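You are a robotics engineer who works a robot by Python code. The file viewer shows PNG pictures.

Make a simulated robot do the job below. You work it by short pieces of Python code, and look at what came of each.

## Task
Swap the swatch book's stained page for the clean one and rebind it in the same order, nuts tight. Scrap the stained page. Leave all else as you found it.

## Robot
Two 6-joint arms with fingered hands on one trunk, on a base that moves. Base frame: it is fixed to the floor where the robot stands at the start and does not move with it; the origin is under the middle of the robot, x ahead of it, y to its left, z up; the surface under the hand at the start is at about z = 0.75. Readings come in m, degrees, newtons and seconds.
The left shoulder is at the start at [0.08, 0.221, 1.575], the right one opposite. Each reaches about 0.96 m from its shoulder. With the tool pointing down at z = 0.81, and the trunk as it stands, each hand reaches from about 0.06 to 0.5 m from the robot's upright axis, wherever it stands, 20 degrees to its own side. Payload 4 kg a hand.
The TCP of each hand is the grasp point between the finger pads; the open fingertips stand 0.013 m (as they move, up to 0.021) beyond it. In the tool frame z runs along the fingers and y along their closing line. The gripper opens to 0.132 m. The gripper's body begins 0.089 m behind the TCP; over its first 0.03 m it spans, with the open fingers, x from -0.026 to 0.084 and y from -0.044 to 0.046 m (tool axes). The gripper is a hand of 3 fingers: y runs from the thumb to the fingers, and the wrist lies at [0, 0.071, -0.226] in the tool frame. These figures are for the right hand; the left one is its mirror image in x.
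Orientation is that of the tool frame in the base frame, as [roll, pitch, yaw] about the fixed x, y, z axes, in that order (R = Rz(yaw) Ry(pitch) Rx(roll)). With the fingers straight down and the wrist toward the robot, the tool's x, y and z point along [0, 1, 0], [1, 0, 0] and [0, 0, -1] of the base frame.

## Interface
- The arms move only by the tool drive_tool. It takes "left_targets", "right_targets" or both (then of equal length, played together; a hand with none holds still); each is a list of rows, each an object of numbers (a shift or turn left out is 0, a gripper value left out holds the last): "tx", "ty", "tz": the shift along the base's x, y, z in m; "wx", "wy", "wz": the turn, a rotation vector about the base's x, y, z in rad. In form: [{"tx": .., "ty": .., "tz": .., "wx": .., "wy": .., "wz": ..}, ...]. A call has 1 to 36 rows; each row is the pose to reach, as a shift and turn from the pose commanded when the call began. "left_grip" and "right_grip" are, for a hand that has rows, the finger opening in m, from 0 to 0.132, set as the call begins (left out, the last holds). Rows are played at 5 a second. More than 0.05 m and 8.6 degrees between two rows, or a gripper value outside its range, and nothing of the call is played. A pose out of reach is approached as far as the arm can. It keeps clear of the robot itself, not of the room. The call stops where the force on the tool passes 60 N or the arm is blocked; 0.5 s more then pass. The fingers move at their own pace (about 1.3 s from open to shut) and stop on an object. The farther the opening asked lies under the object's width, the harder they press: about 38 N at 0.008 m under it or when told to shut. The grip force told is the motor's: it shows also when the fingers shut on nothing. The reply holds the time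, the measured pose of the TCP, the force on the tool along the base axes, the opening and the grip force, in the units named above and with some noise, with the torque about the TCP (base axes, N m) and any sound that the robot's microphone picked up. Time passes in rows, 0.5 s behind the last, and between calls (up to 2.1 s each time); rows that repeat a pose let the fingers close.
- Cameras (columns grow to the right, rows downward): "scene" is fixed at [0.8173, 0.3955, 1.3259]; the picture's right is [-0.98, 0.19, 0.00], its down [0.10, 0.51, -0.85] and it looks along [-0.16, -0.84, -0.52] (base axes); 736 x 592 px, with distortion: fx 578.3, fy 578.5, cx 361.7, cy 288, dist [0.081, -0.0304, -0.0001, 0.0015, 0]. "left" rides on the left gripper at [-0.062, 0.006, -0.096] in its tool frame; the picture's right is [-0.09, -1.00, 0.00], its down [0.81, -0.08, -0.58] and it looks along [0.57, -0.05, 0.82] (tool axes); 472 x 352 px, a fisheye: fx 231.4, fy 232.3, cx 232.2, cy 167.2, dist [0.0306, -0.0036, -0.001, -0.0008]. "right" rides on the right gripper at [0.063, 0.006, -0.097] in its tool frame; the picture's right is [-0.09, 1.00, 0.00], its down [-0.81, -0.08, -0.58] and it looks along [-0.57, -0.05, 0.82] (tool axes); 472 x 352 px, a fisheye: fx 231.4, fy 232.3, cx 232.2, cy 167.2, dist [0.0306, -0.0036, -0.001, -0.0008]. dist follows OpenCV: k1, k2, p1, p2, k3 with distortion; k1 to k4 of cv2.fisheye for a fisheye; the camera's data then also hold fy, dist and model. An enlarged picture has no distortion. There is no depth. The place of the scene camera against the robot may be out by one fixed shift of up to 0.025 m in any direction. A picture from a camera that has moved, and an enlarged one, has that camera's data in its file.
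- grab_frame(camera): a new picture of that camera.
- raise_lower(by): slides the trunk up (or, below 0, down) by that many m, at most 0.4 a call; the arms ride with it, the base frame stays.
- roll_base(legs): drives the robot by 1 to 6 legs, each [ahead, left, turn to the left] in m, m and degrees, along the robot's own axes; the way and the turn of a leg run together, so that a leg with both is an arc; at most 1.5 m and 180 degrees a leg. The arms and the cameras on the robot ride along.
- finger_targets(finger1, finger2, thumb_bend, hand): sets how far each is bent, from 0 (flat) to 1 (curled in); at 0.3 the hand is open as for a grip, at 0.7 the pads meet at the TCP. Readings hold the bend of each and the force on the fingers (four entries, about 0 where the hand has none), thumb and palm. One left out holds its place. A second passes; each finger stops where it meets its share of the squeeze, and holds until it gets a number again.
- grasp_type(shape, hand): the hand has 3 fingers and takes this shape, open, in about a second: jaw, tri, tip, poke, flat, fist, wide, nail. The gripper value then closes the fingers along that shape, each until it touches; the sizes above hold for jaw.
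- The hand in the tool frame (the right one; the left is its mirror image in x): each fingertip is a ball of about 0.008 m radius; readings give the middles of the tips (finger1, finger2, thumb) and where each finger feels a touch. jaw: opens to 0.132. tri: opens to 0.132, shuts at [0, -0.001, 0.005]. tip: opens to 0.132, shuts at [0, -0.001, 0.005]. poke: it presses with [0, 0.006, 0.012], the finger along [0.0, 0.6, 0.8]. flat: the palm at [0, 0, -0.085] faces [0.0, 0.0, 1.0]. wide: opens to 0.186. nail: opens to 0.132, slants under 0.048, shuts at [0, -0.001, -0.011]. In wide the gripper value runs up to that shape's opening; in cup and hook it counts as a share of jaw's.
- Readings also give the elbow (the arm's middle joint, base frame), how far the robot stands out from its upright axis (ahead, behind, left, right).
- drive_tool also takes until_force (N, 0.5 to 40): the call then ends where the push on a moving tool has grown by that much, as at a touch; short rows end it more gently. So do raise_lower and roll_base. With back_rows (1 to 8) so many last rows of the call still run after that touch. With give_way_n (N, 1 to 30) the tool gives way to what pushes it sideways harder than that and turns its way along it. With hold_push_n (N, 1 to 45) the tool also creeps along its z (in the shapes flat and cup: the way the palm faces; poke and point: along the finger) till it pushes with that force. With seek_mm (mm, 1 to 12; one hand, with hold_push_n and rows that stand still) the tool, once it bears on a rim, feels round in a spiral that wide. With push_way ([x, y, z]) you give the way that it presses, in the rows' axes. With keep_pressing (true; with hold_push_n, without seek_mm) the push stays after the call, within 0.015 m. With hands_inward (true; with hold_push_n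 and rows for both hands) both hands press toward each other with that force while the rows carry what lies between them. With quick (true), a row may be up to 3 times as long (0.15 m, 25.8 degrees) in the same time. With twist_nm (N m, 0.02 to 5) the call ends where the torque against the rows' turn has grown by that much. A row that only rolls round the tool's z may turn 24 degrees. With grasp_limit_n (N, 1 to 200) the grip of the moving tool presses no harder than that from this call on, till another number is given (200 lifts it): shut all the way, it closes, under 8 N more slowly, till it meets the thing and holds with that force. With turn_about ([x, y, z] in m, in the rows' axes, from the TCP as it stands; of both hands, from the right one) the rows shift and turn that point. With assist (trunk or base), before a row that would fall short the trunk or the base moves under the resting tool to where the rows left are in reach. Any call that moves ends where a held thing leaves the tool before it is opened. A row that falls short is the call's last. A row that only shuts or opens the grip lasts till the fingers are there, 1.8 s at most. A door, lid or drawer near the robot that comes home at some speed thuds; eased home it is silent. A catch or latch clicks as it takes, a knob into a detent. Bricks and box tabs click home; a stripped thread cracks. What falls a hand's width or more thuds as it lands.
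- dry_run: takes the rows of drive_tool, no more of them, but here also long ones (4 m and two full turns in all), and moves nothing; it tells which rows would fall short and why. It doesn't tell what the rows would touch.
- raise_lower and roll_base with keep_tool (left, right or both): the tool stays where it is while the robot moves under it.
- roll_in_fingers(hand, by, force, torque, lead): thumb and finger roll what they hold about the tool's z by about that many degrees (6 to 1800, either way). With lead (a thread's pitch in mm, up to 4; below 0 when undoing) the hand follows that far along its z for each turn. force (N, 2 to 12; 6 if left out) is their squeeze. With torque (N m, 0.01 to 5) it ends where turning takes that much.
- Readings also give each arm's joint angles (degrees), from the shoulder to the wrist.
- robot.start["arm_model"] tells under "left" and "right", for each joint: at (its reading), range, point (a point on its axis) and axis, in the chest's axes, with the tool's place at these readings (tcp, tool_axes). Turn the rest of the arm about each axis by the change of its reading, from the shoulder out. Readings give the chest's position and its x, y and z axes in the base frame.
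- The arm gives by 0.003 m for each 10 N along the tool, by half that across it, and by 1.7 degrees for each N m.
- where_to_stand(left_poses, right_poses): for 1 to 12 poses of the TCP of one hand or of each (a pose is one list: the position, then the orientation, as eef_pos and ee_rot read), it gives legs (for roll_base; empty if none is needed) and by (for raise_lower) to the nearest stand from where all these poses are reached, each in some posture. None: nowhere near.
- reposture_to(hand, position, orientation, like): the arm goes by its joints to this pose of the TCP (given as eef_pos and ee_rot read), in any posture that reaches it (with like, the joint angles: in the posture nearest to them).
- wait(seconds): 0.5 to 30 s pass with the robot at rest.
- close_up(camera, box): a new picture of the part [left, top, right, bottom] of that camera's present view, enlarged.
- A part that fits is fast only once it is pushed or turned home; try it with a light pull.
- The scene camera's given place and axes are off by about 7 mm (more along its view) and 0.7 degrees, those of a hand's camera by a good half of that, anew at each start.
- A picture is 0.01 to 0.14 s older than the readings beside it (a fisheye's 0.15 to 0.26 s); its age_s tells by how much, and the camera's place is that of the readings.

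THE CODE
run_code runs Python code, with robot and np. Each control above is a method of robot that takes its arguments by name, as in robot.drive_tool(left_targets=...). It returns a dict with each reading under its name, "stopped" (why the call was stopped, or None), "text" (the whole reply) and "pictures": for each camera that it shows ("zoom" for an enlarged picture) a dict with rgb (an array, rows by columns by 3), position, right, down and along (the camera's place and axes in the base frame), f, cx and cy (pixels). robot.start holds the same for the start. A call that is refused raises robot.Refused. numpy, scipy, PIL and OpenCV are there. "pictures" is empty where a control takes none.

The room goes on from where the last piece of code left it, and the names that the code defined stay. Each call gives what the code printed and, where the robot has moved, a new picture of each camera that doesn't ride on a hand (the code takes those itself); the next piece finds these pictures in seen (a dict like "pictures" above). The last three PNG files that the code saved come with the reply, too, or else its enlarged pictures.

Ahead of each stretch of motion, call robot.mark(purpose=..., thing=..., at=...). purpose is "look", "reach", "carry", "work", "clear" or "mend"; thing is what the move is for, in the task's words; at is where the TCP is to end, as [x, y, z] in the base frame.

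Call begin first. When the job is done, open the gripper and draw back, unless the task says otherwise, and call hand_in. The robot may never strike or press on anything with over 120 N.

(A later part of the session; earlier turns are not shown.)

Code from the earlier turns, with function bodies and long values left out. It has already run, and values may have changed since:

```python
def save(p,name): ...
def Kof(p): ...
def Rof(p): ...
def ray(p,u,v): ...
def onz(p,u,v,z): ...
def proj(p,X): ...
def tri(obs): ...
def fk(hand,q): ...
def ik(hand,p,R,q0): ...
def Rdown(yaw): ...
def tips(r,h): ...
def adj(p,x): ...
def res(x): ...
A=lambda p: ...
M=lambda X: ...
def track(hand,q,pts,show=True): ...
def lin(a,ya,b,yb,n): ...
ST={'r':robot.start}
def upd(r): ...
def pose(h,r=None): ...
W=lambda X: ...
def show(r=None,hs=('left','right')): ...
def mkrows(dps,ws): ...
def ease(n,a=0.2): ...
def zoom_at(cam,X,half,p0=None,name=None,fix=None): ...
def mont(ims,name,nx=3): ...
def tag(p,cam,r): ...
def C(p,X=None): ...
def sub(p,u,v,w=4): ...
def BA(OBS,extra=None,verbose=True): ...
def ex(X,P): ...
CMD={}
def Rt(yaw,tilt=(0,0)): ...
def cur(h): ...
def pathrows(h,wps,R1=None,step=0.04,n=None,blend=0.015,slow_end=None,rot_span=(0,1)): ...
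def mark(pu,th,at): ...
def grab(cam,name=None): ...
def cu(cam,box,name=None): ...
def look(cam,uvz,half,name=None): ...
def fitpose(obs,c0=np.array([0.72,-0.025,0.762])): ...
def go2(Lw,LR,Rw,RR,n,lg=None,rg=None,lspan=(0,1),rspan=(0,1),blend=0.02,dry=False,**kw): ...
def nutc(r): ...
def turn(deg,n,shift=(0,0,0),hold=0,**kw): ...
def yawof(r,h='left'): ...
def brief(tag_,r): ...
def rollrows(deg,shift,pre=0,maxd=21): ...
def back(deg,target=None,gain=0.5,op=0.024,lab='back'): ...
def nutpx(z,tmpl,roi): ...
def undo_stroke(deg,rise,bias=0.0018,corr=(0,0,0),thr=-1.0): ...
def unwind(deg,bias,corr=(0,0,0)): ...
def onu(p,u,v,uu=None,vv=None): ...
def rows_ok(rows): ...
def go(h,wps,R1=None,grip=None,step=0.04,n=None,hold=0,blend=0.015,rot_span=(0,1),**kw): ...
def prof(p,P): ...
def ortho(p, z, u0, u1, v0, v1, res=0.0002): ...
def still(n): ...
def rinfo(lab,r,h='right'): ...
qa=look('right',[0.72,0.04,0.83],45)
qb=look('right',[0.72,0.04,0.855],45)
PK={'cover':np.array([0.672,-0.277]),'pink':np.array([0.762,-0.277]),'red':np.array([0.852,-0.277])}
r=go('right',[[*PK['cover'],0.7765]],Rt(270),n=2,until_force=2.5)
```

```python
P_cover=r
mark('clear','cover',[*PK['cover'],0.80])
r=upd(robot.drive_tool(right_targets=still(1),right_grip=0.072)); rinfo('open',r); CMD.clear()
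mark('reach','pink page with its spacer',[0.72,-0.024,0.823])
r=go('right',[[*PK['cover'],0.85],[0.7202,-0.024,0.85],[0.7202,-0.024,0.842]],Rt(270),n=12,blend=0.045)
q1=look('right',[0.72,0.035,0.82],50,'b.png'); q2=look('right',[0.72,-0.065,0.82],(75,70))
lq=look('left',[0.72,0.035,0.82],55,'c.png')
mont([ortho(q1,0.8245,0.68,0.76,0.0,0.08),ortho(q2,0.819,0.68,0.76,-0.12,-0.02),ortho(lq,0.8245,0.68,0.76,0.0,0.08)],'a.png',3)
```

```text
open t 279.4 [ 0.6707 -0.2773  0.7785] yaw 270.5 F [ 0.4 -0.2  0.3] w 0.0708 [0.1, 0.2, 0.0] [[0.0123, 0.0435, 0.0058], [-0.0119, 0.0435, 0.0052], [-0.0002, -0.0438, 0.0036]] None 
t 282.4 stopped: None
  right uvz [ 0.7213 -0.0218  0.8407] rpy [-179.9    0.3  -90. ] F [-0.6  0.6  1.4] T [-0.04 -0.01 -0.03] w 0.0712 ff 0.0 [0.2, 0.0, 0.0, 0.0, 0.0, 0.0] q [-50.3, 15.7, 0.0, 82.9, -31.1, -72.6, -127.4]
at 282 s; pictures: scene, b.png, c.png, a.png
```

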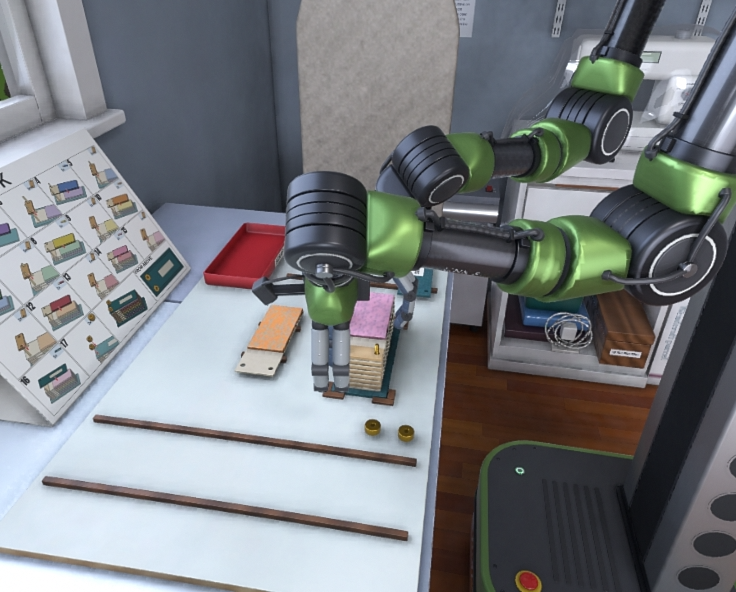

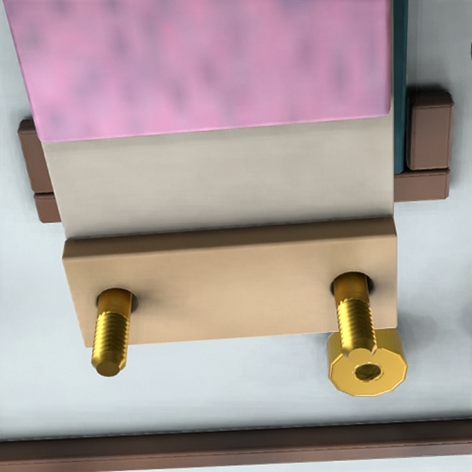

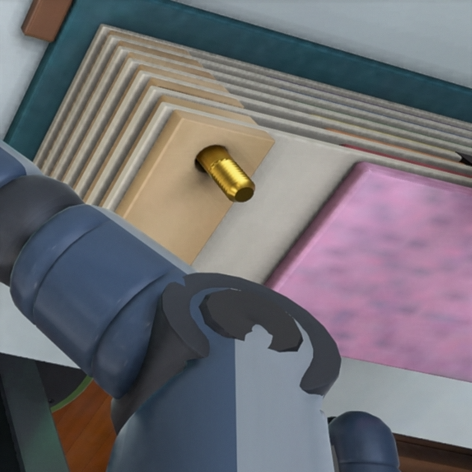

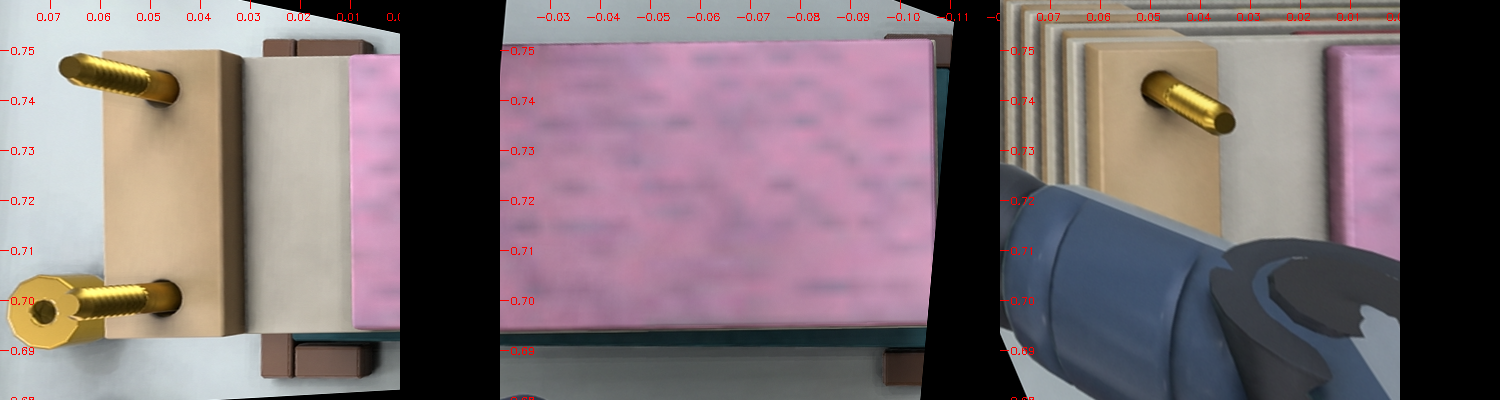

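```python
def take_page(name,zt,u=0.7208,v=-0.024,lift=0.032,lim=6):
    r=go('right',[[u,v,zt]],Rt(270.2),n=3)
    r=upd(robot.drive_tool(right_targets=still(2),right_grip=0.05,grasp_limit_n=lim)); rinfo('grip',r); G=r
    qa=look('right',[u,v+0.062,zt-0.002],48)
    mark('carry',name,[*PK.get(name.split()[0],np.array([0.995,-0.285])),0.779])
    zs=[0.003]+list(np.linspace(0.008,lift,5))
    r=upd(robot.drive_tool(right_targets=mkrows([[0,0,z] for z in zs],[[0,0,0]]*len(zs)),until_force=4.0)); rinfo('lift',r); CMD.clear()
    qb=look('right',[u,v+0.062,zt-0.002+lift],48); mont([qa,qb],'a.png',2); sq=look('scene',[0.72,-0.0,0.83],55,'b.png'); lq=look('left',[0.72,0.01,0.83],60,'c.png')
    return G,r,qa,qb
G_pink,L_pink,qa_pink,qb_pink=take_page('pink page with its spacer',0.825)
```

```text
t 283.5 stopped: None
  right uvz [ 0.7204 -0.0248  0.8258] rpy [180.    0.  -90.1] F [-0.2 -0.1  0. ] T [-0.06 -0.   -0.03] w 0.0712 ff 0.1 [0.0, 0.1, 0.1, 0.0, 0.0, 0.0] q [-50.1, 15.5, 0.0, 80.5, -31.4, -70.4, -126.3]
grip t 284.8 [ 0.7204 -0.0248  0.826 ] yaw 269.9 F [-0.2  0.   0.3] w 0.0536 [2.5, 2.7, 5.2] [[0.0117, 0.0345, 0.0048], [-0.0123, 0.0351, 0.0051], [0.0002, -0.0347, 0.0041]] [[0.011, 0.0292, 0.0084], [-0.0119, 0.0289, 0.006], [0.0, -0.0275, 0.0065]] 
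lift t 286.8 [ 0.7216 -0.0244  0.8584] yaw 269.9 F [0.2 0.4 0.2] w 0.0532 [2.2, 2.6, 4.9] [[0.0117, 0.0345, 0.0048], [-0.0123, 0.0351, 0.0051], [0.0002, -0.0347, 0.0041]] [[0.0119, 0.0294, 0.0071], [-0.0116, 0.029, 0.0071], [-0.0002, -0.0283, 0.0056]]
at 287 s; pictures: scene, a.png, b.png, c.png
```

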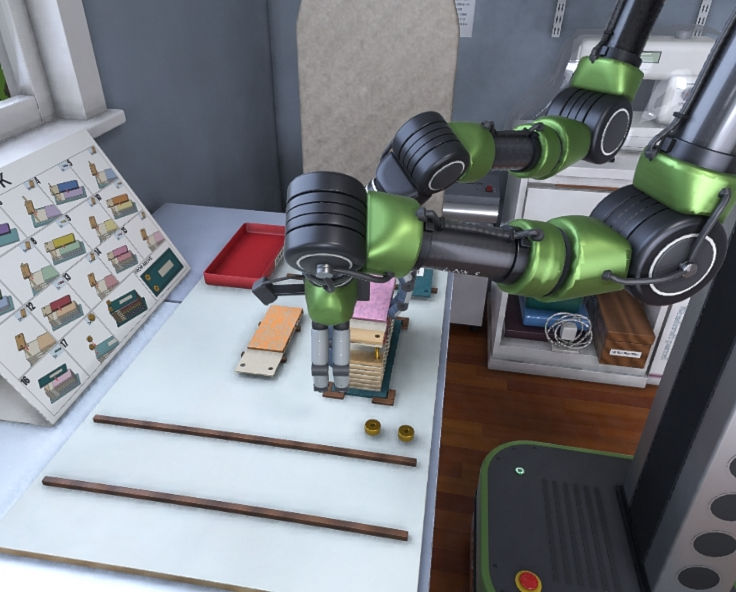

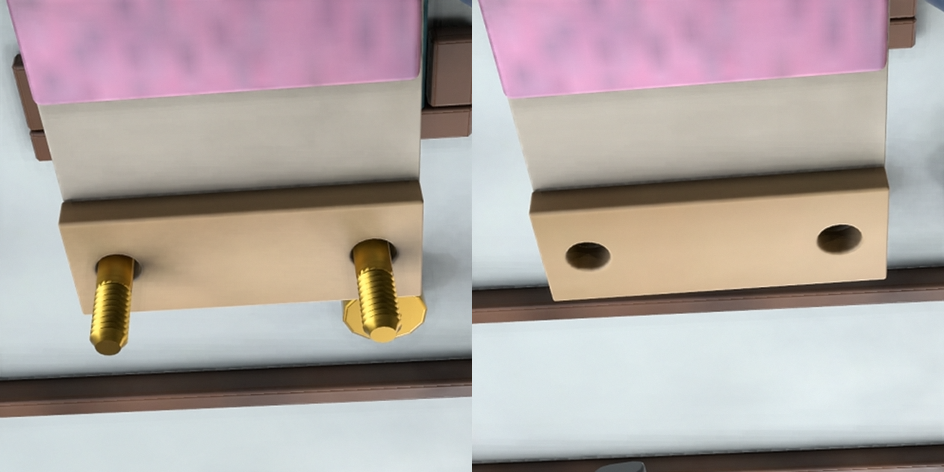

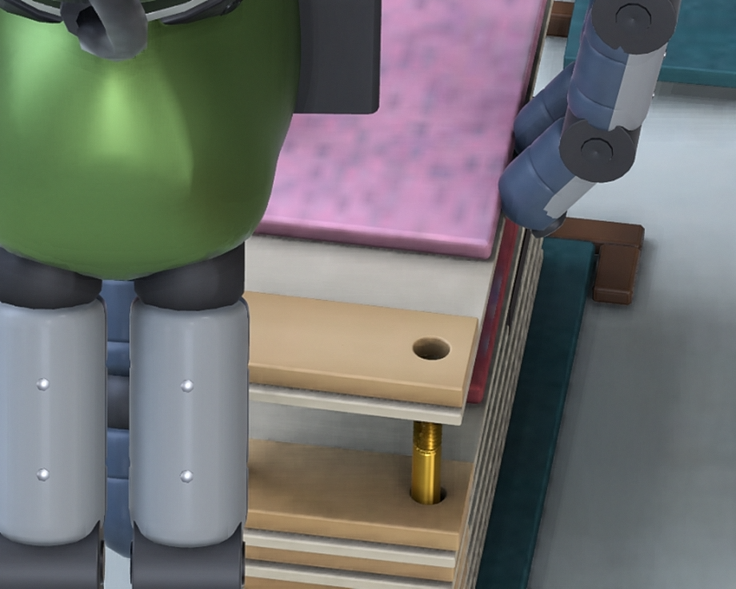

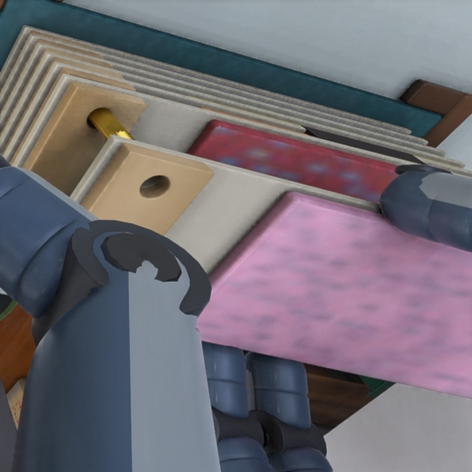

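```python
def park_page(name,z0,zland):
    r=go('right',[[*PK[name],z0],[*PK[name],zland+0.005]],Rt(270),n=19,blend=0.05)
    r=go('right',[[*PK[name],zland-0.0003]],Rt(270),n=3); rinfo('down',r); P=r
    mark('clear',name+' page',[*PK[name],0.80])
    r=upd(robot.drive_tool(right_targets=still(1),right_grip=0.072)); rinfo('open',r); CMD.clear()
    q=look('right',[PK[name][0],PK[name][1]+0.062,0.778],48,'a.png')
    return P,q
P_pink,qp_pink=park_page('pink',0.858,0.780)
mark('reach','red page with its spacer',[0.72,-0.024,0.817])
r=go('right',[[*PK['pink'],0.845],[0.7202,-0.024,0.845],[0.7202,-0.024,0.834]],Rt(270),n=12,blend=0.045)
q1=look('right',[0.72,0.035,0.812],50); q2=look('right',[0.72,-0.065,0.812],(75,70))
mont([ortho(q1,0.8165,0.68,0.76,0.0,0.08),ortho(q2,0.8155,0.68,0.76,-0.12,-0.02)],'b.png',2)
```

```text
t 290.9 stopped: None
  right uvz [ 0.761  -0.2762  0.7835] rpy [180.    0.1 -90.1] F [-0.2  0.6 -0.2] T [-0.01  0.01  0.02] w 0.0532 ff 5.8 [2.3, 2.6, 0.0, 0.0, 4.8, 0.0] q [-18.5, -1.9, 0.0, 95.2, -14.1, -55.4, -157.7]
t 291.8 stopped: None
  right uvz [ 0.763  -0.2773  0.7795] rpy [180.    0.1 -90.1] F [ 1.1 -0.7  0.8] T [ 0.02  0.02 -0.02] w 0.0532 ff 6.1 [2.3, 3.1, 0.0, 0.0, 5.4, 0.0] q [-18.4, -1.7, 0.0, 94.4, -14.1, -54.7, -157.7]
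down t 291.8 [ 0.763  -0.2773  0.7795] yaw 269.9 F [ 1.1 -0.7  0.8] w 0.0532 [2.3, 3.1, 5.4] [[0.0117, 0.0345, 0.0048], [-0.0123, 0.0351, 0.0051], [0.0002, -0.0347, 0.0041]] [[0.0116, 0.0285, 0.0074], [-0.0119, 0.0296, 0.0068], [0.0, -0.0284, 0.0063]] 
open t 293.0 [ 0.7617 -0.2778  0.7801] yaw 269.9 F [-0.   0.9  0. ] w 0.0711 [0.0, 0.0, 0.1] [[0.0123, 0.0426, 0.005], [-0.0115, 0.0427, 0.0055], [-0.001, -0.0453, 0.0048]] None 
t 295.9 stopped: None
  right uvz [ 0.721  -0.023   0.8338] rpy [179.9  -0.3 -89.7] F [ 0.  -0.3  0.1] T [ 0.06 -0.03 -0.03] w 0.0712 ff 0.0 [0.0, 0.0, 0.0, 0.0, 0.0, 0.1] q [-50.2, 15.6, 0.0, 81.7, -31.1, -71.7, -127.3]
at 296 s; pictures: scene, a.png, b.png
```

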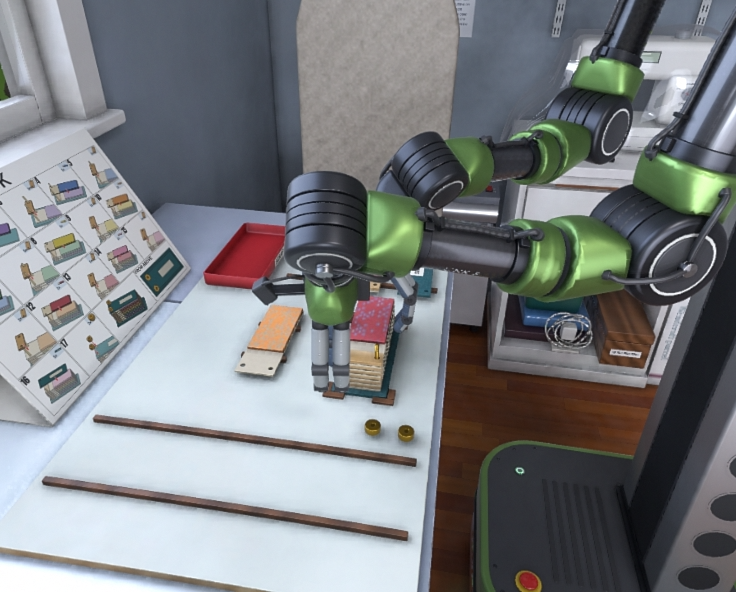

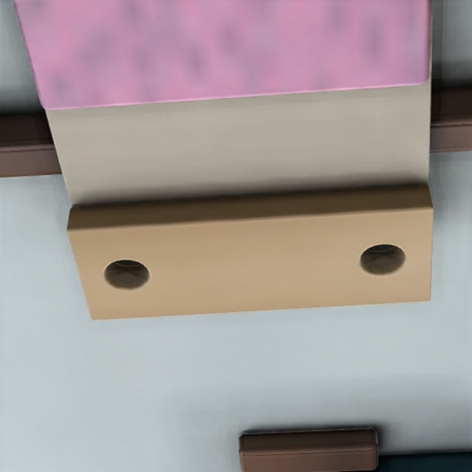

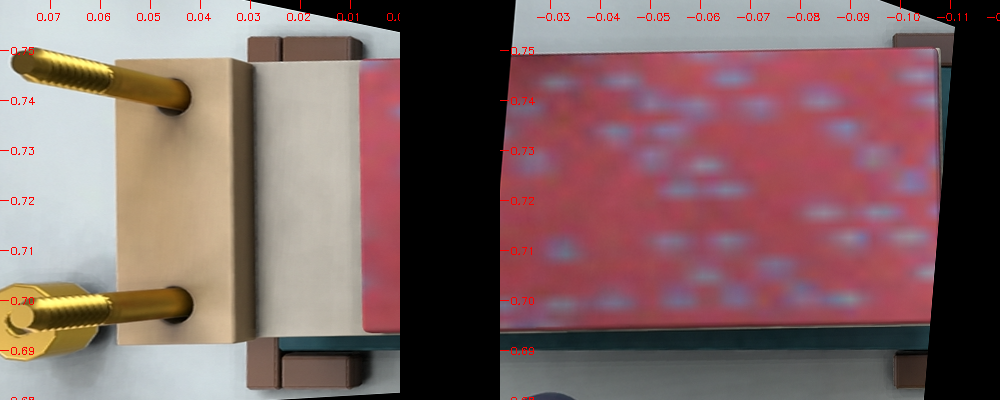

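```python
G_red,L_red,qa_red,qb_red=take_page('red page with its spacer',0.8167,u=0.7212,lift=0.040)
```

```text
t 297.0 stopped: None
  right uvz [ 0.7221 -0.0239  0.8164] rpy [179.9  -0.3 -89.7] F [ 0.8 -0.3 -0.5] T [-0.01 -0.03  0.01] w 0.0712 ff 0.1 [0.0, 0.0, 0.0, 0.0, 0.0, 0.1] q [-50.1, 15.7, 0.0, 78.7, -31.6, -69.1, -125.9]
grip t 298.5 [ 0.722  -0.0238  0.8166] yaw 270.4 F [-0.4  0.3  0.4] w 0.0523 [2.7, 2.6, 5.0] [[0.0126, 0.0337, 0.0051], [-0.0125, 0.0339, 0.0048], [0.0003, -0.034, 0.0041]] [[0.0112, 0.029, 0.0049], [-0.0126, 0.0289, 0.0048], [0.0002, -0.0292, 0.0043]] 
lift t 300.7 [ 0.7219 -0.0245  0.8569] yaw 270.4 F [ 0.7 -0.2  0.1] w 0.0521 [2.6, 2.7, 4.9] [[0.0126, 0.0337, 0.0051], [-0.0125, 0.0339, 0.0048], [0.0003, -0.034, 0.0041]] [[0.0111, 0.0286, 0.0055], [-0.0124, 0.029, 0.005], [0.0006, -0.0292, 0.0059]]
at 301 s; pictures: scene, a.png, b.png, c.png
```

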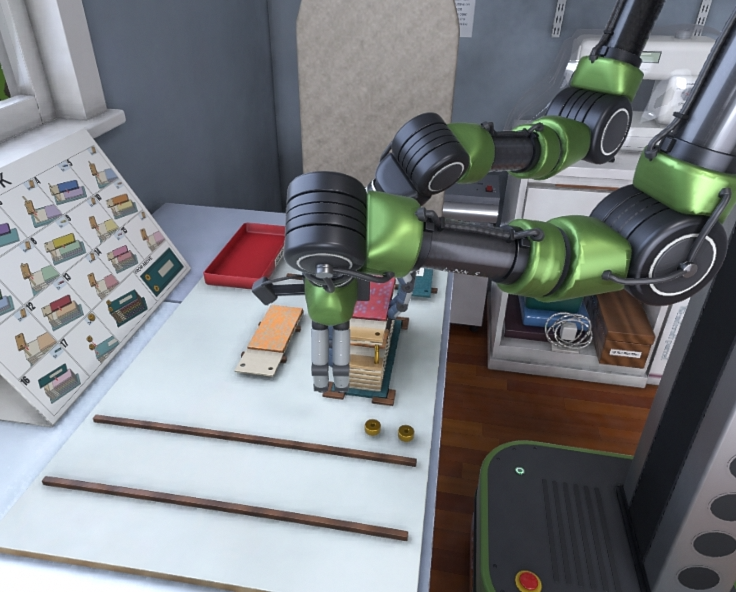

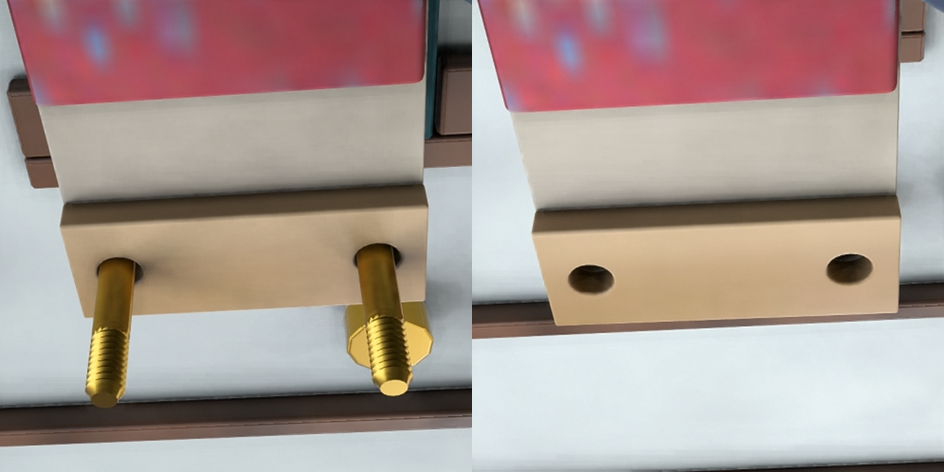

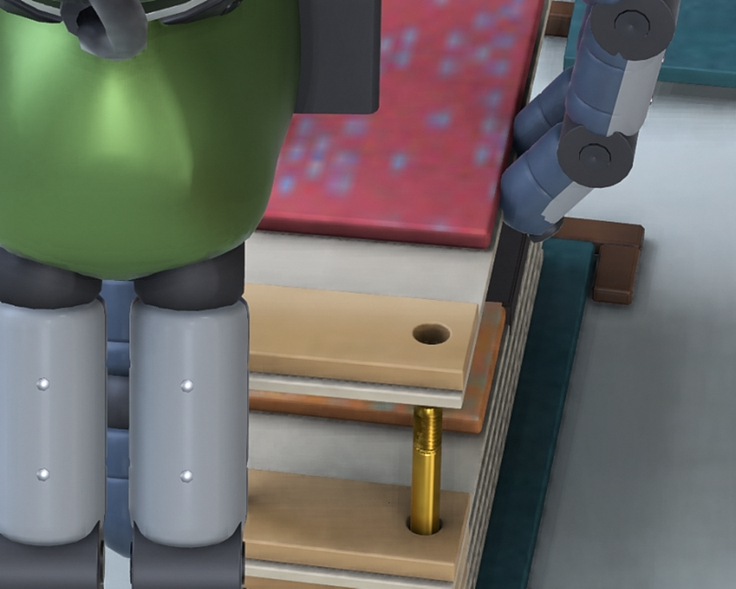

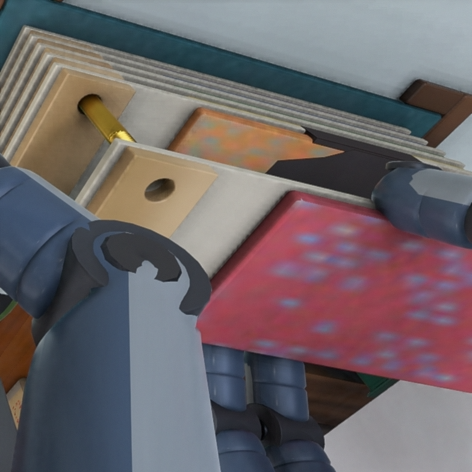

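```python
P_red,qp_red=park_page('red',0.856,0.7786)
mark('reach','spacer on the stained page',[0.7202,0.0472,0.815])
r=go2([[0.7202,0.0472,0.868],[0.7202,0.0472,0.835]],Rt(180),[[*PK['red'],0.85],[0.74,-0.13,0.85]],Rt(270),n=11,lg=0.032,blend=0.03,lspan=(0,0.7))
print(r['left_fingertips'])
lq=look('left',[0.72,0.047,0.81],50,'b.png'); rq=look('right',[0.72,0.047,0.815],35,'c.png')
print(proj(C(lq),[W([0.699,0.0468,0.8085]),W([0.741,0.0468,0.8085]),W([0.699,0.0468,0.84]),W([0.741,0.0468,0.84])]))
```

```text
t 305.1 stopped: None
  right uvz [ 0.8514 -0.2773  0.7829] rpy [-179.8    0.   -90.1] F [ 0.7 -0.1 -0.4] T [ 0.02 -0.   -0.01] w 0.0521 ff 6.1 [2.5, 2.5, 0.0, 0.1, 4.9, 0.0] q [-15.1, 11.6, 0.0, 78.7, -12.2, -51.5, -160.9]
t 306.0 stopped: None
  right uvz [ 0.8519 -0.2786  0.7792] rpy [-179.8    0.   -90.1] F [0.5 0.7 0.2] T [ 0.03 -0.05  0.01] w 0.0521 ff 6.1 [2.8, 2.7, 0.0, 0.0, 5.4, 0.0] q [-15.0, 11.8, 0.0, 77.8, -12.3, -50.8, -160.8]
down t 306.0 [ 0.8519 -0.2786  0.7792] yaw 269.9 F [0.5 0.7 0.2] w 0.0521 [2.8, 2.7, 5.4] [[0.0126, 0.0337, 0.0051], [-0.0125, 0.0339, 0.0048], [0.0003, -0.034, 0.0041]] [[0.0117, 0.0298, 0.0051], [-0.0119, 0.0289, 0.0051], [-0.0006, -0.0293, 0.0054]] 
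open t 307.2 [ 0.8521 -0.2768  0.7782] yaw 269.9 F [-0.  -0.5 -0.5] w 0.071 [0.1, 0.0, 0.0] [[0.0113, 0.0439, 0.0057], [-0.0116, 0.0427, 0.0052], [-0.0001, -0.0448, 0.0042]] None 
t 309.9 stopped: None
  left uvz [0.7206 0.0474 0.8349] rpy [179.9   0.  180.2] F [-0.5 -0.2  0.7] T [-0.01 -0.05 -0.01] w 0.0327 ff 0.1 [0.1, 0.1, 0.0, 0.0, 0.0, 0.1] q [10.6, 0.6, 0.0, 100.9, 40.8, -105.2, 89.8]
  right uvz [ 0.7386 -0.1287  0.8509] rpy [179.9   0.3 -90.2] F [-0.4  0.   0.4] T [ 0.01 -0.04 -0.04] w 0.0715 ff 0.1 [0.0, 0.1, 0.1, 0.0, 0.1, 0.0] q [-38.7, 6.3, 0.0, 96.6, -24.8, -71.3, -140.1]
[[-0.0115, 0.0242, 0.0057], [0.0126, 0.024, 0.0046], [0.0009, -0.0247, 0.0041]]
[[220.5699 360.5713]
 [251.4727 103.4538]
 [219.305  490.9799]
 [256.8713 203.8855]]
at 310 s; pictures: scene, a.png, b.png, c.png
```

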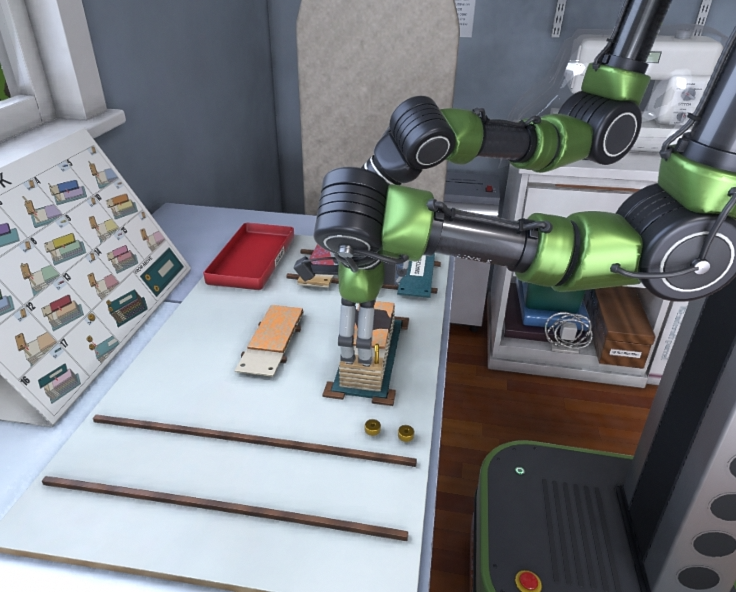

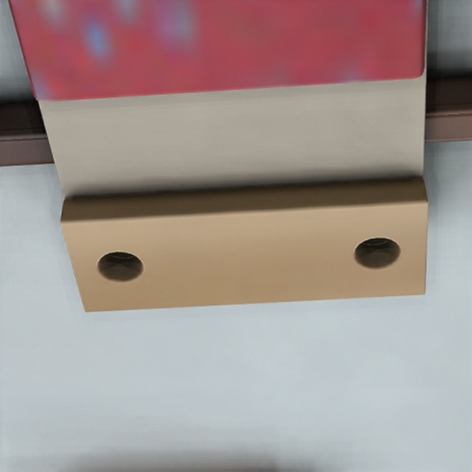

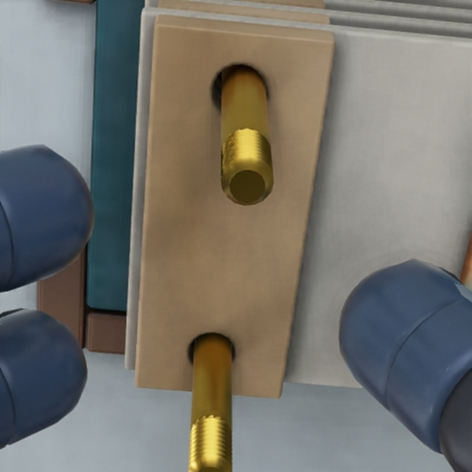

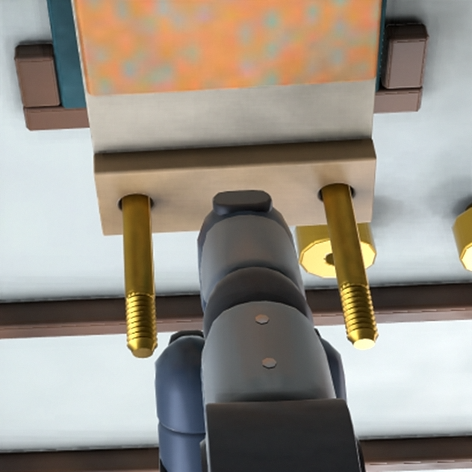

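```python
def settle(): return upd(robot.wait(seconds=0.5))
ims=[]
for i in range(3):
    r=settle(); p=cu('left',[180,70,285,175]); ims.append(p)
    print(M(pose('left')[0]),M(C(p)['position']),M(p['along']),proj(C(p),[W([0.699,0.0468,0.8085]),W([0.741,0.0468,0.8085]),W([0.741,0.0468,0.84])]).ravel())
mont(ims,'a.png',3)
```

```text
[0.7206 0.0475 0.8349] [0.7896 0.0552 0.9453] [-0.572  -0.0551 -0.8184] [233.3002 405.5025 262.3875 164.6217 267.5257 258.4998]
[0.7205 0.0475 0.835 ] [0.7896 0.0552 0.9453] [-0.572  -0.055  -0.8184] [233.3874 405.4919 262.4818 164.6104 267.6172 258.4892]
[0.7206 0.0475 0.835 ] [0.7896 0.0552 0.9454] [-0.572  -0.055  -0.8184] [233.3905 405.1652 262.4685 164.3671 267.5973 258.1245]
at 311 s; pictures: scene, a.png
```

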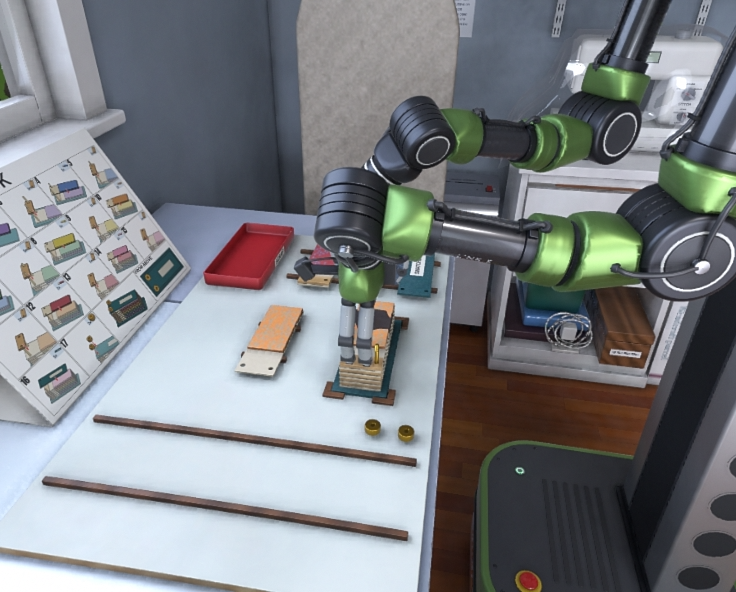

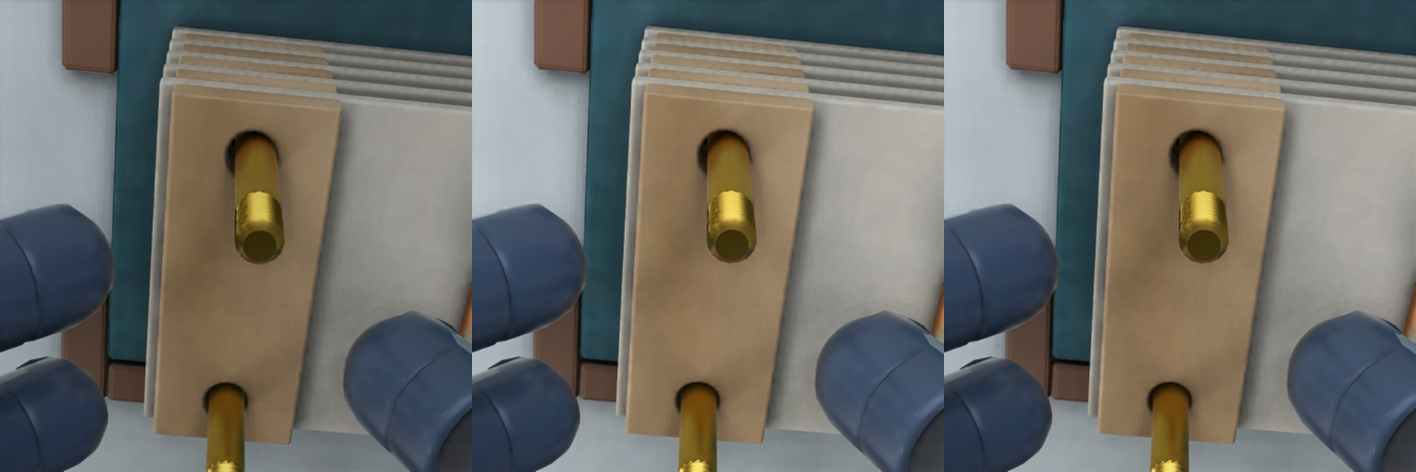

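```python
p=ims[0]
cs=np.array([M(onz(C(p),u,v,0.8085)) for u,v in [(173,94),(341,107),(290,443),(154,434)]]); print(cs,cs.mean(0))
c=cs.mean(0); now=M(pose('left')[0])
def rel(h,d,n=2,dyaw=0,pre=0,hold=0,**kw):
    s=ease(n,0.3) if n>3 else np.linspace(0,1,n+1)[1:]
    rows=mkrows([[0,0,0]]*pre+[W(d)*k for k in s],[[0,0,0]]*pre+[[0,0,np.radians(dyaw)*k] for k in s]); rows+=[rows[-1]]*hold
    r=upd(robot.drive_tool(**{h+'_targets':rows},**kw)); CMD.pop(h,None); return r
r=rel('left',[c[0]-now[0]-0.0005,c[1]-now[1],0.8155-now[2]],n=4,until_force=2.5); rinfo('down',r,'left')
lq=look('left',[0.72,0.047,0.81],52,'a.png'); rq=look('right',[0.72,0.047,0.812],30,'b.png'); sq=look('scene',[0.72,0.047,0.815],35,'c.png')
```

```text
[[0.7497 0.0603 0.8085]
 [0.7503 0.0369 0.8085]
 [0.6922 0.0362 0.8085]
 [0.6917 0.0599 0.8085]] [0.721  0.0483 0.8085]
down t 313.1 [0.7192 0.0479 0.8174] yaw 180.2 F [-0.4 -1.4  0.4] w 0.033 [0.1, 0.0, 0.5] [[-0.0115, 0.0242, 0.0057], [0.0126, 0.024, 0.0046], [0.0009, -0.0247, 0.0041]] [None, None, [-0.0053, -0.0272, 0.0137]] stopped in row 4 (left hand): the force on the tool changed by as much as was asked; the commanded pose now lies on the row's line, as far along as the tool got
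at 313 s; pictures: scene, a.png, b.png, c.png
```

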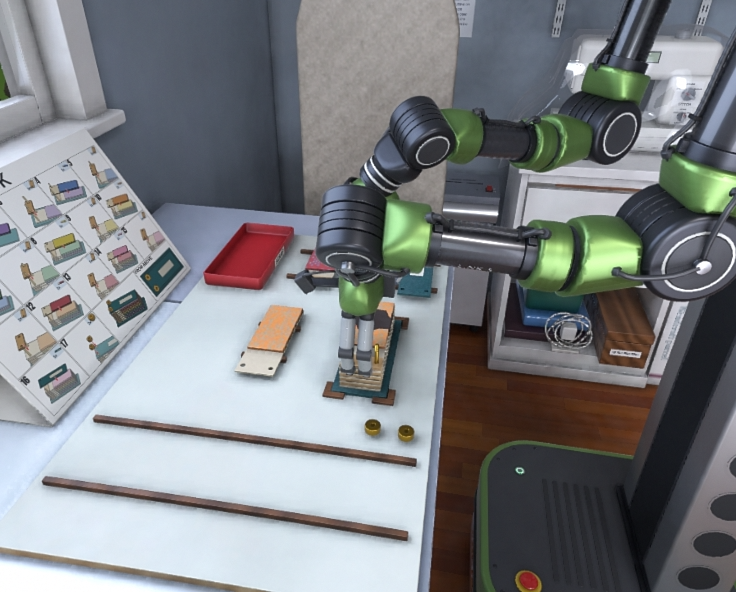

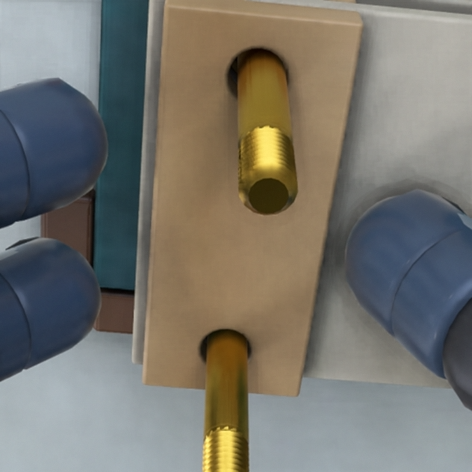

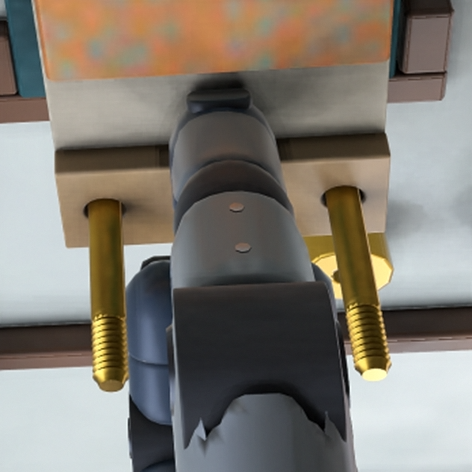

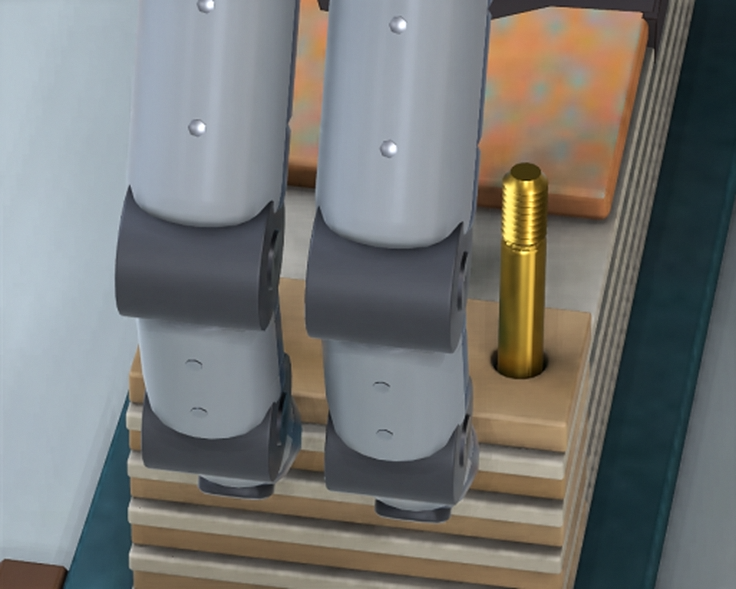

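```python
r=upd(robot.drive_tool(left_targets=still(2),left_grip=0.014,grasp_limit_n=4)); rinfo('grip',r,'left')
la=look('left',[0.72,0.047,0.81],52); ra=look('right',[0.72,0.047,0.812],30)
mark('carry','spacer',[0.72,0.13,0.80])
r=rel('left',[0,0,0.012],n=3,until_force=3.0); rinfo('lift',r,'left')
lb=look('left',[0.72,0.047,0.822],52); rb=look('right',[0.72,0.047,0.82],30); sq=look('scene',[0.72,0.047,0.82],35,'c.png')
mont([la,lb],'a.png',2); mont([ra,rb],'b.png',2)
```

```text
grip t 314.3 [0.7192 0.0479 0.8178] yaw 180.2 F [-0.2  0.7  1.9] w 0.0162 [0.3, 0.5, 2.1] [[-0.0125, 0.0155, 0.0037], [0.0118, 0.0142, 0.0053], [0.0003, -0.013, 0.0028]] [[-0.0108, 0.0097, 0.0101], [0.0114, 0.0099, 0.0103], [-0.0024, -0.0132, 0.0114]] 
lift t 315.6 [0.7213 0.0492 0.8227] yaw 180.2 F [-0.   0.3 -0.3] w 0.0152 [0.0, 0.0, 0.1] [[-0.0128, 0.0149, 0.0054], [0.0119, 0.0151, 0.0053], [-0.0001, -0.0159, 0.0031]] None stopped in row 3 (left hand): the held thing left the tool; the commanded pose is now the measured one
at 316 s; pictures: scene, c.png, a.png, b.png
```

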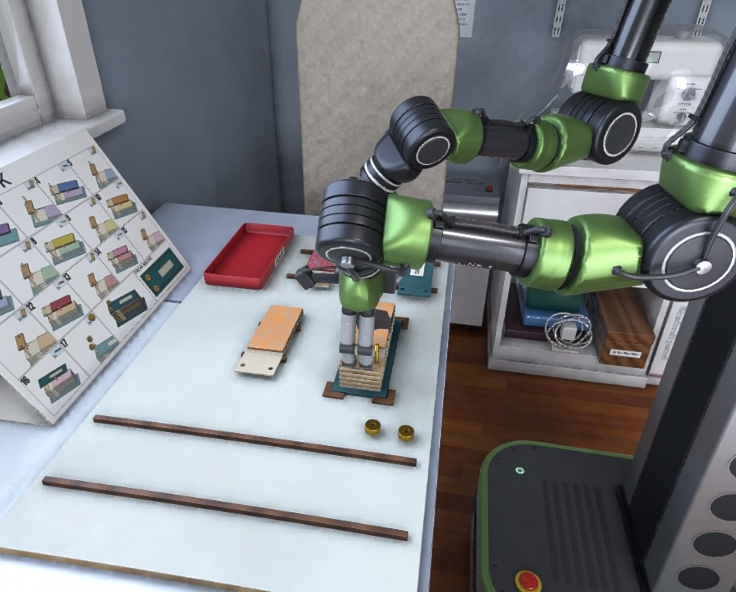

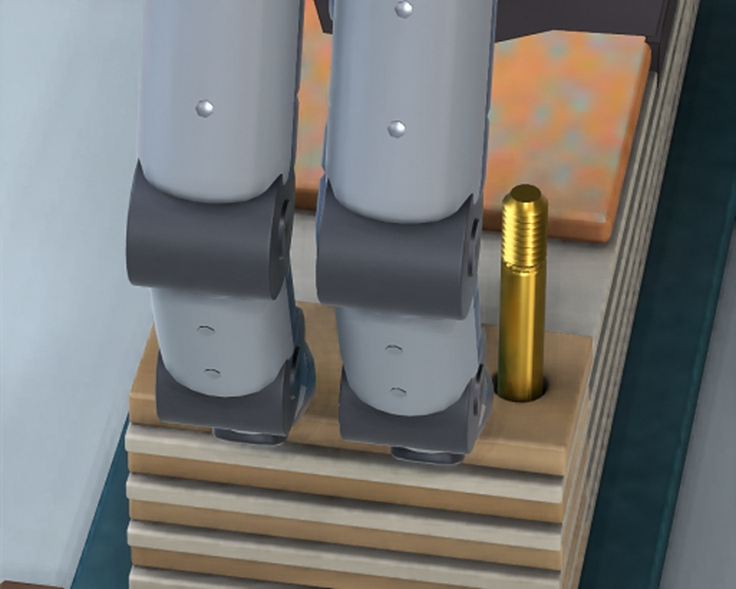

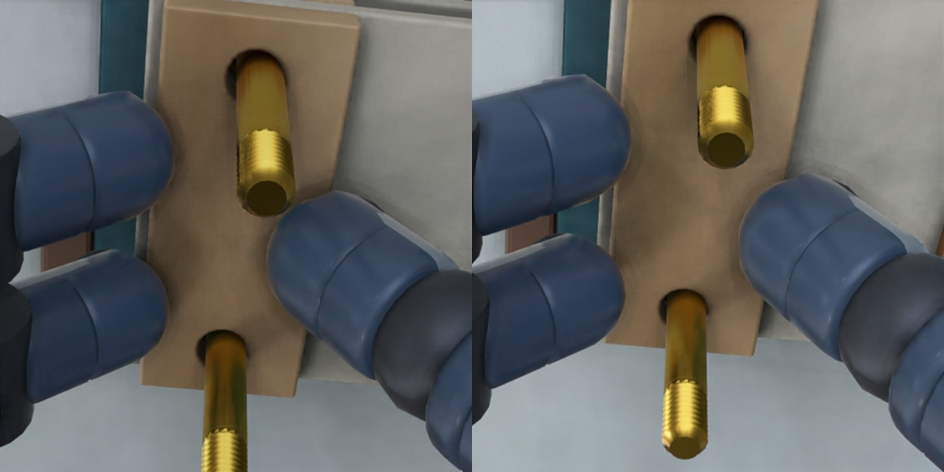

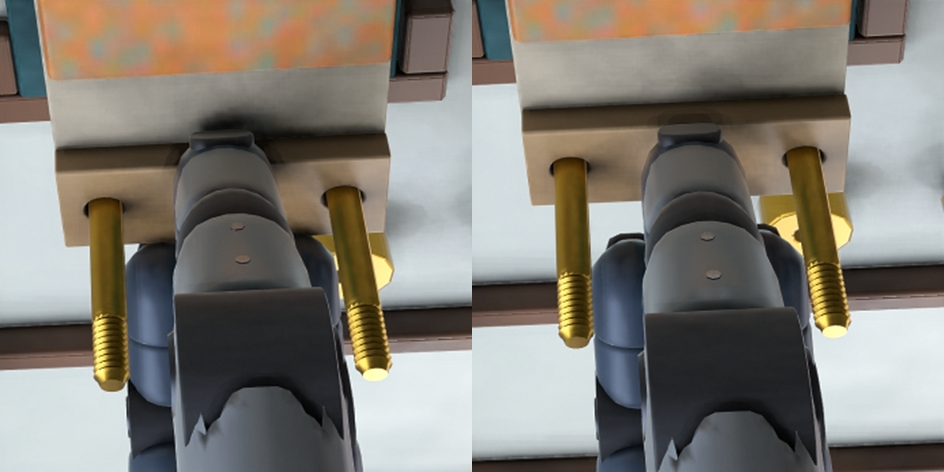

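```python
mark('mend','spacer',[0.7205,0.048,0.812])
r=rel('left',[-0.0007,-0.001,0.007],n=1)
r=upd(robot.grasp_type(shape='nail',hand='left')); rinfo('nail',r,'left')
r=upd(robot.drive_tool(left_targets=still(1),left_grip=0.034,grasp_limit_n=200)); rinfo('narrow',r,'left'); print(r['left_bend'])
la=look('left',[0.72,0.047,0.822],62,'a.png'); ra=look('right',[0.72,0.04,0.825],30,'b.png'); sq=look('scene',[0.72,0.047,0.825],35,'c.png')
```

```text
nail t 317.1 [0.7193 0.046  0.8297] yaw 180.2 F [-0.2 -0.4 -0.4] w 0.1302 [0.0, 0.0, 0.1] [[-0.0118, 0.071, 0.0064], [0.0127, 0.0667, 0.0075], [-0.0001, -0.0718, 0.0052]] None 
narrow t 319.3 [0.7194 0.046  0.8297] yaw 180.2 F [ 0.6  0.2 -0.3] w 0.0334 [0.0, 0.1, 0.0] [[-0.0115, 0.0251, -0.01], [0.0119, 0.0255, -0.0101], [0.0006, -0.026, -0.0119]] None 
[0.64, 0.64, 0.48]
at 319 s; pictures: scene, a.png, b.png, c.png
```

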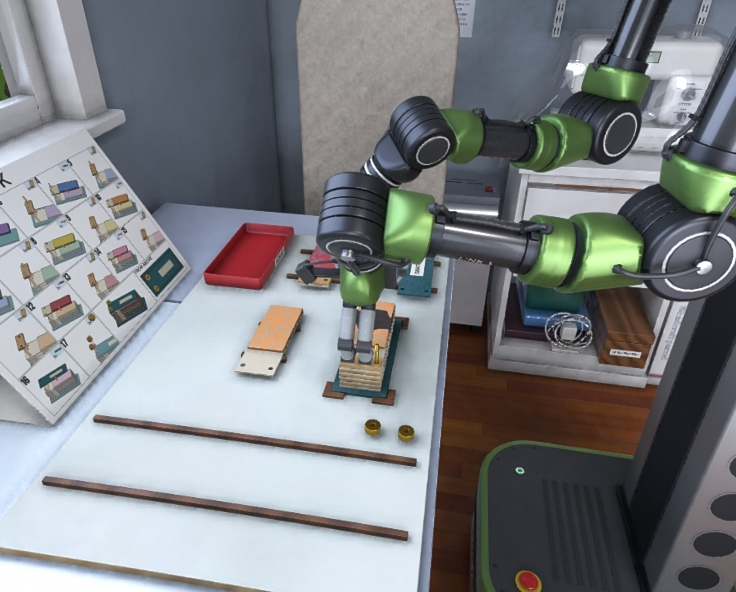

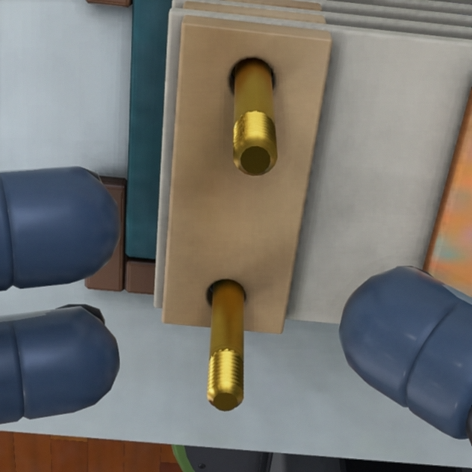

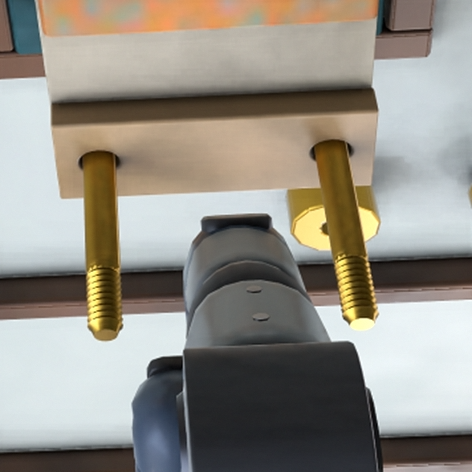

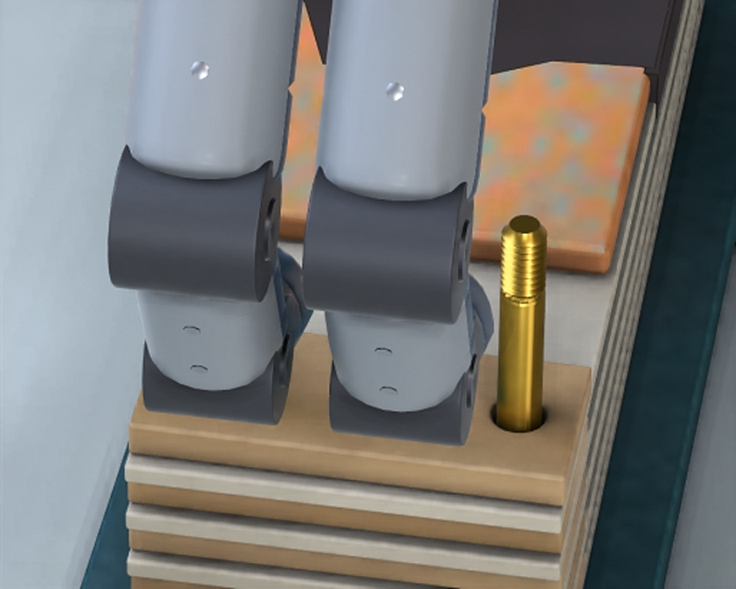

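```python
rD=ST['r']; T=tips(rD,'left'); Lx=grab('left')
zs_=[]
for t in T:
    c=proj(C(Lx),t)[0]; zs_.append(cu('left',[c[0]-30,c[1]-36,c[0]+30,c[1]+24]))
mont(zs_,'a.png',3); print([proj(C(z),t) for z,t in zip(zs_,T)],[z['f'] for z in zs_])
```

```text
[array([[253.9224, 290.0853]]), array([[250.732 , 286.7364]]), array([[235.8277, 282.0596]])] [1688.4, 1725.6, 1729.0]
at 319 s; pictures: a.png
```

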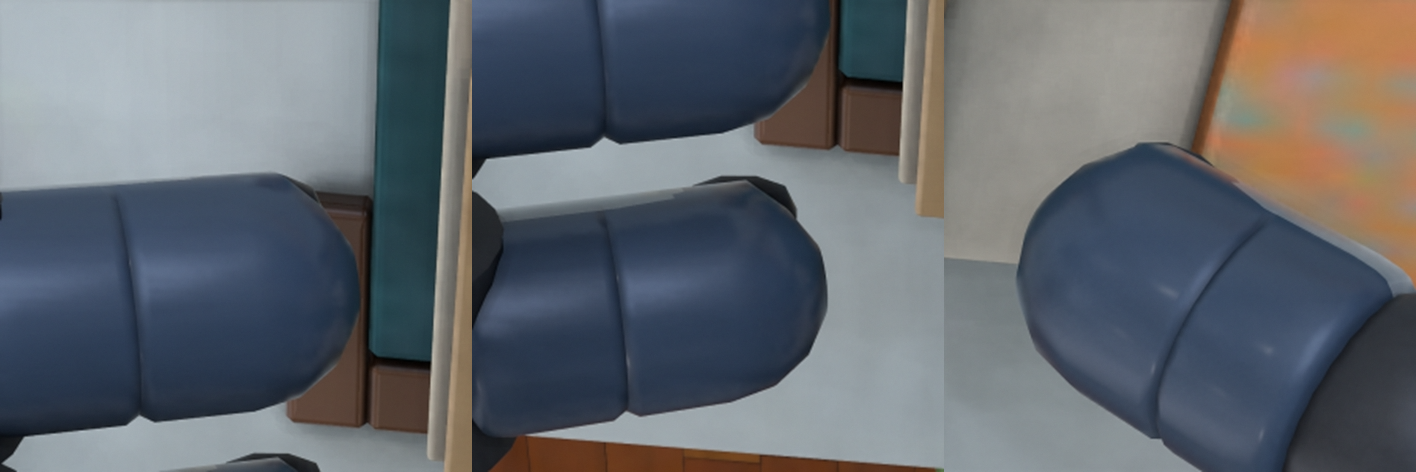

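```python
tp,tR=pose('left',rD)
def intool(p,u,v,axis,val):
    o,d=ray(C(p),u,v); o=(o-tp)@tR; d=d@tR; return o+d*(val-o[axis])/d[axis]
for x in (0.0075,0.0085): print('f2 nail',[intool(zs_[1],u,v,0,x) for u,v in [(225,184),(270,176),(312,184),(324,205)]])
for y in (-0.026,-0.029,-0.033): print('thumb nail',[intool(ra,u,v,1,y) for u,v in [(203,217),(271,216)]])
cs=np.array([M(onz(C(la),u,v,0.8088)) for u,v in [(181,22),(331,36),(283,333),(164,323)]]); print(cs,cs.mean(0),M(tp))
print('card end',M(onz(C(la),168,100,0.8035)),M(onz(C(la),157,300,0.8035)),'cloth',M(onz(C(la),448,180,0.8035)))
```

```text
f2 nail [array([ 0.0075,  0.0284, -0.0036]), array([ 0.0075,  0.0253, -0.002 ]), array([ 0.0075,  0.0221, -0.0026]), array([ 0.0075,  0.0208, -0.0052])]
f2 nail [array([ 0.0085,  0.0287, -0.0022]), array([ 0.0085,  0.0256, -0.0006]), array([ 0.0085,  0.0223, -0.0012]), array([ 0.0085,  0.021 , -0.0038])]
thumb nail [array([-0.0046, -0.026 , -0.0062]), array([ 0.0059, -0.026 , -0.0066])]
thumb nail [array([-0.0047, -0.029 , -0.0079]), array([ 0.0056, -0.029 , -0.0083])]
thumb nail [array([-0.0048, -0.033 , -0.0101]), array([ 0.0053, -0.033 , -0.0105])]
[[0.7505 0.0588 0.8088]
 [0.7508 0.0354 0.8088]
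 [0.6927 0.0353 0.8088]
 [0.6927 0.0587 0.8088]] [0.7217 0.047  0.8088] [0.7194 0.046  0.8297]
card end [0.7358 0.0605 0.8035] [0.6943 0.0606 0.8035] cloth [0.7261 0.0095 0.8035]
at 319 s; pictures: none, as the robot has not moved
```

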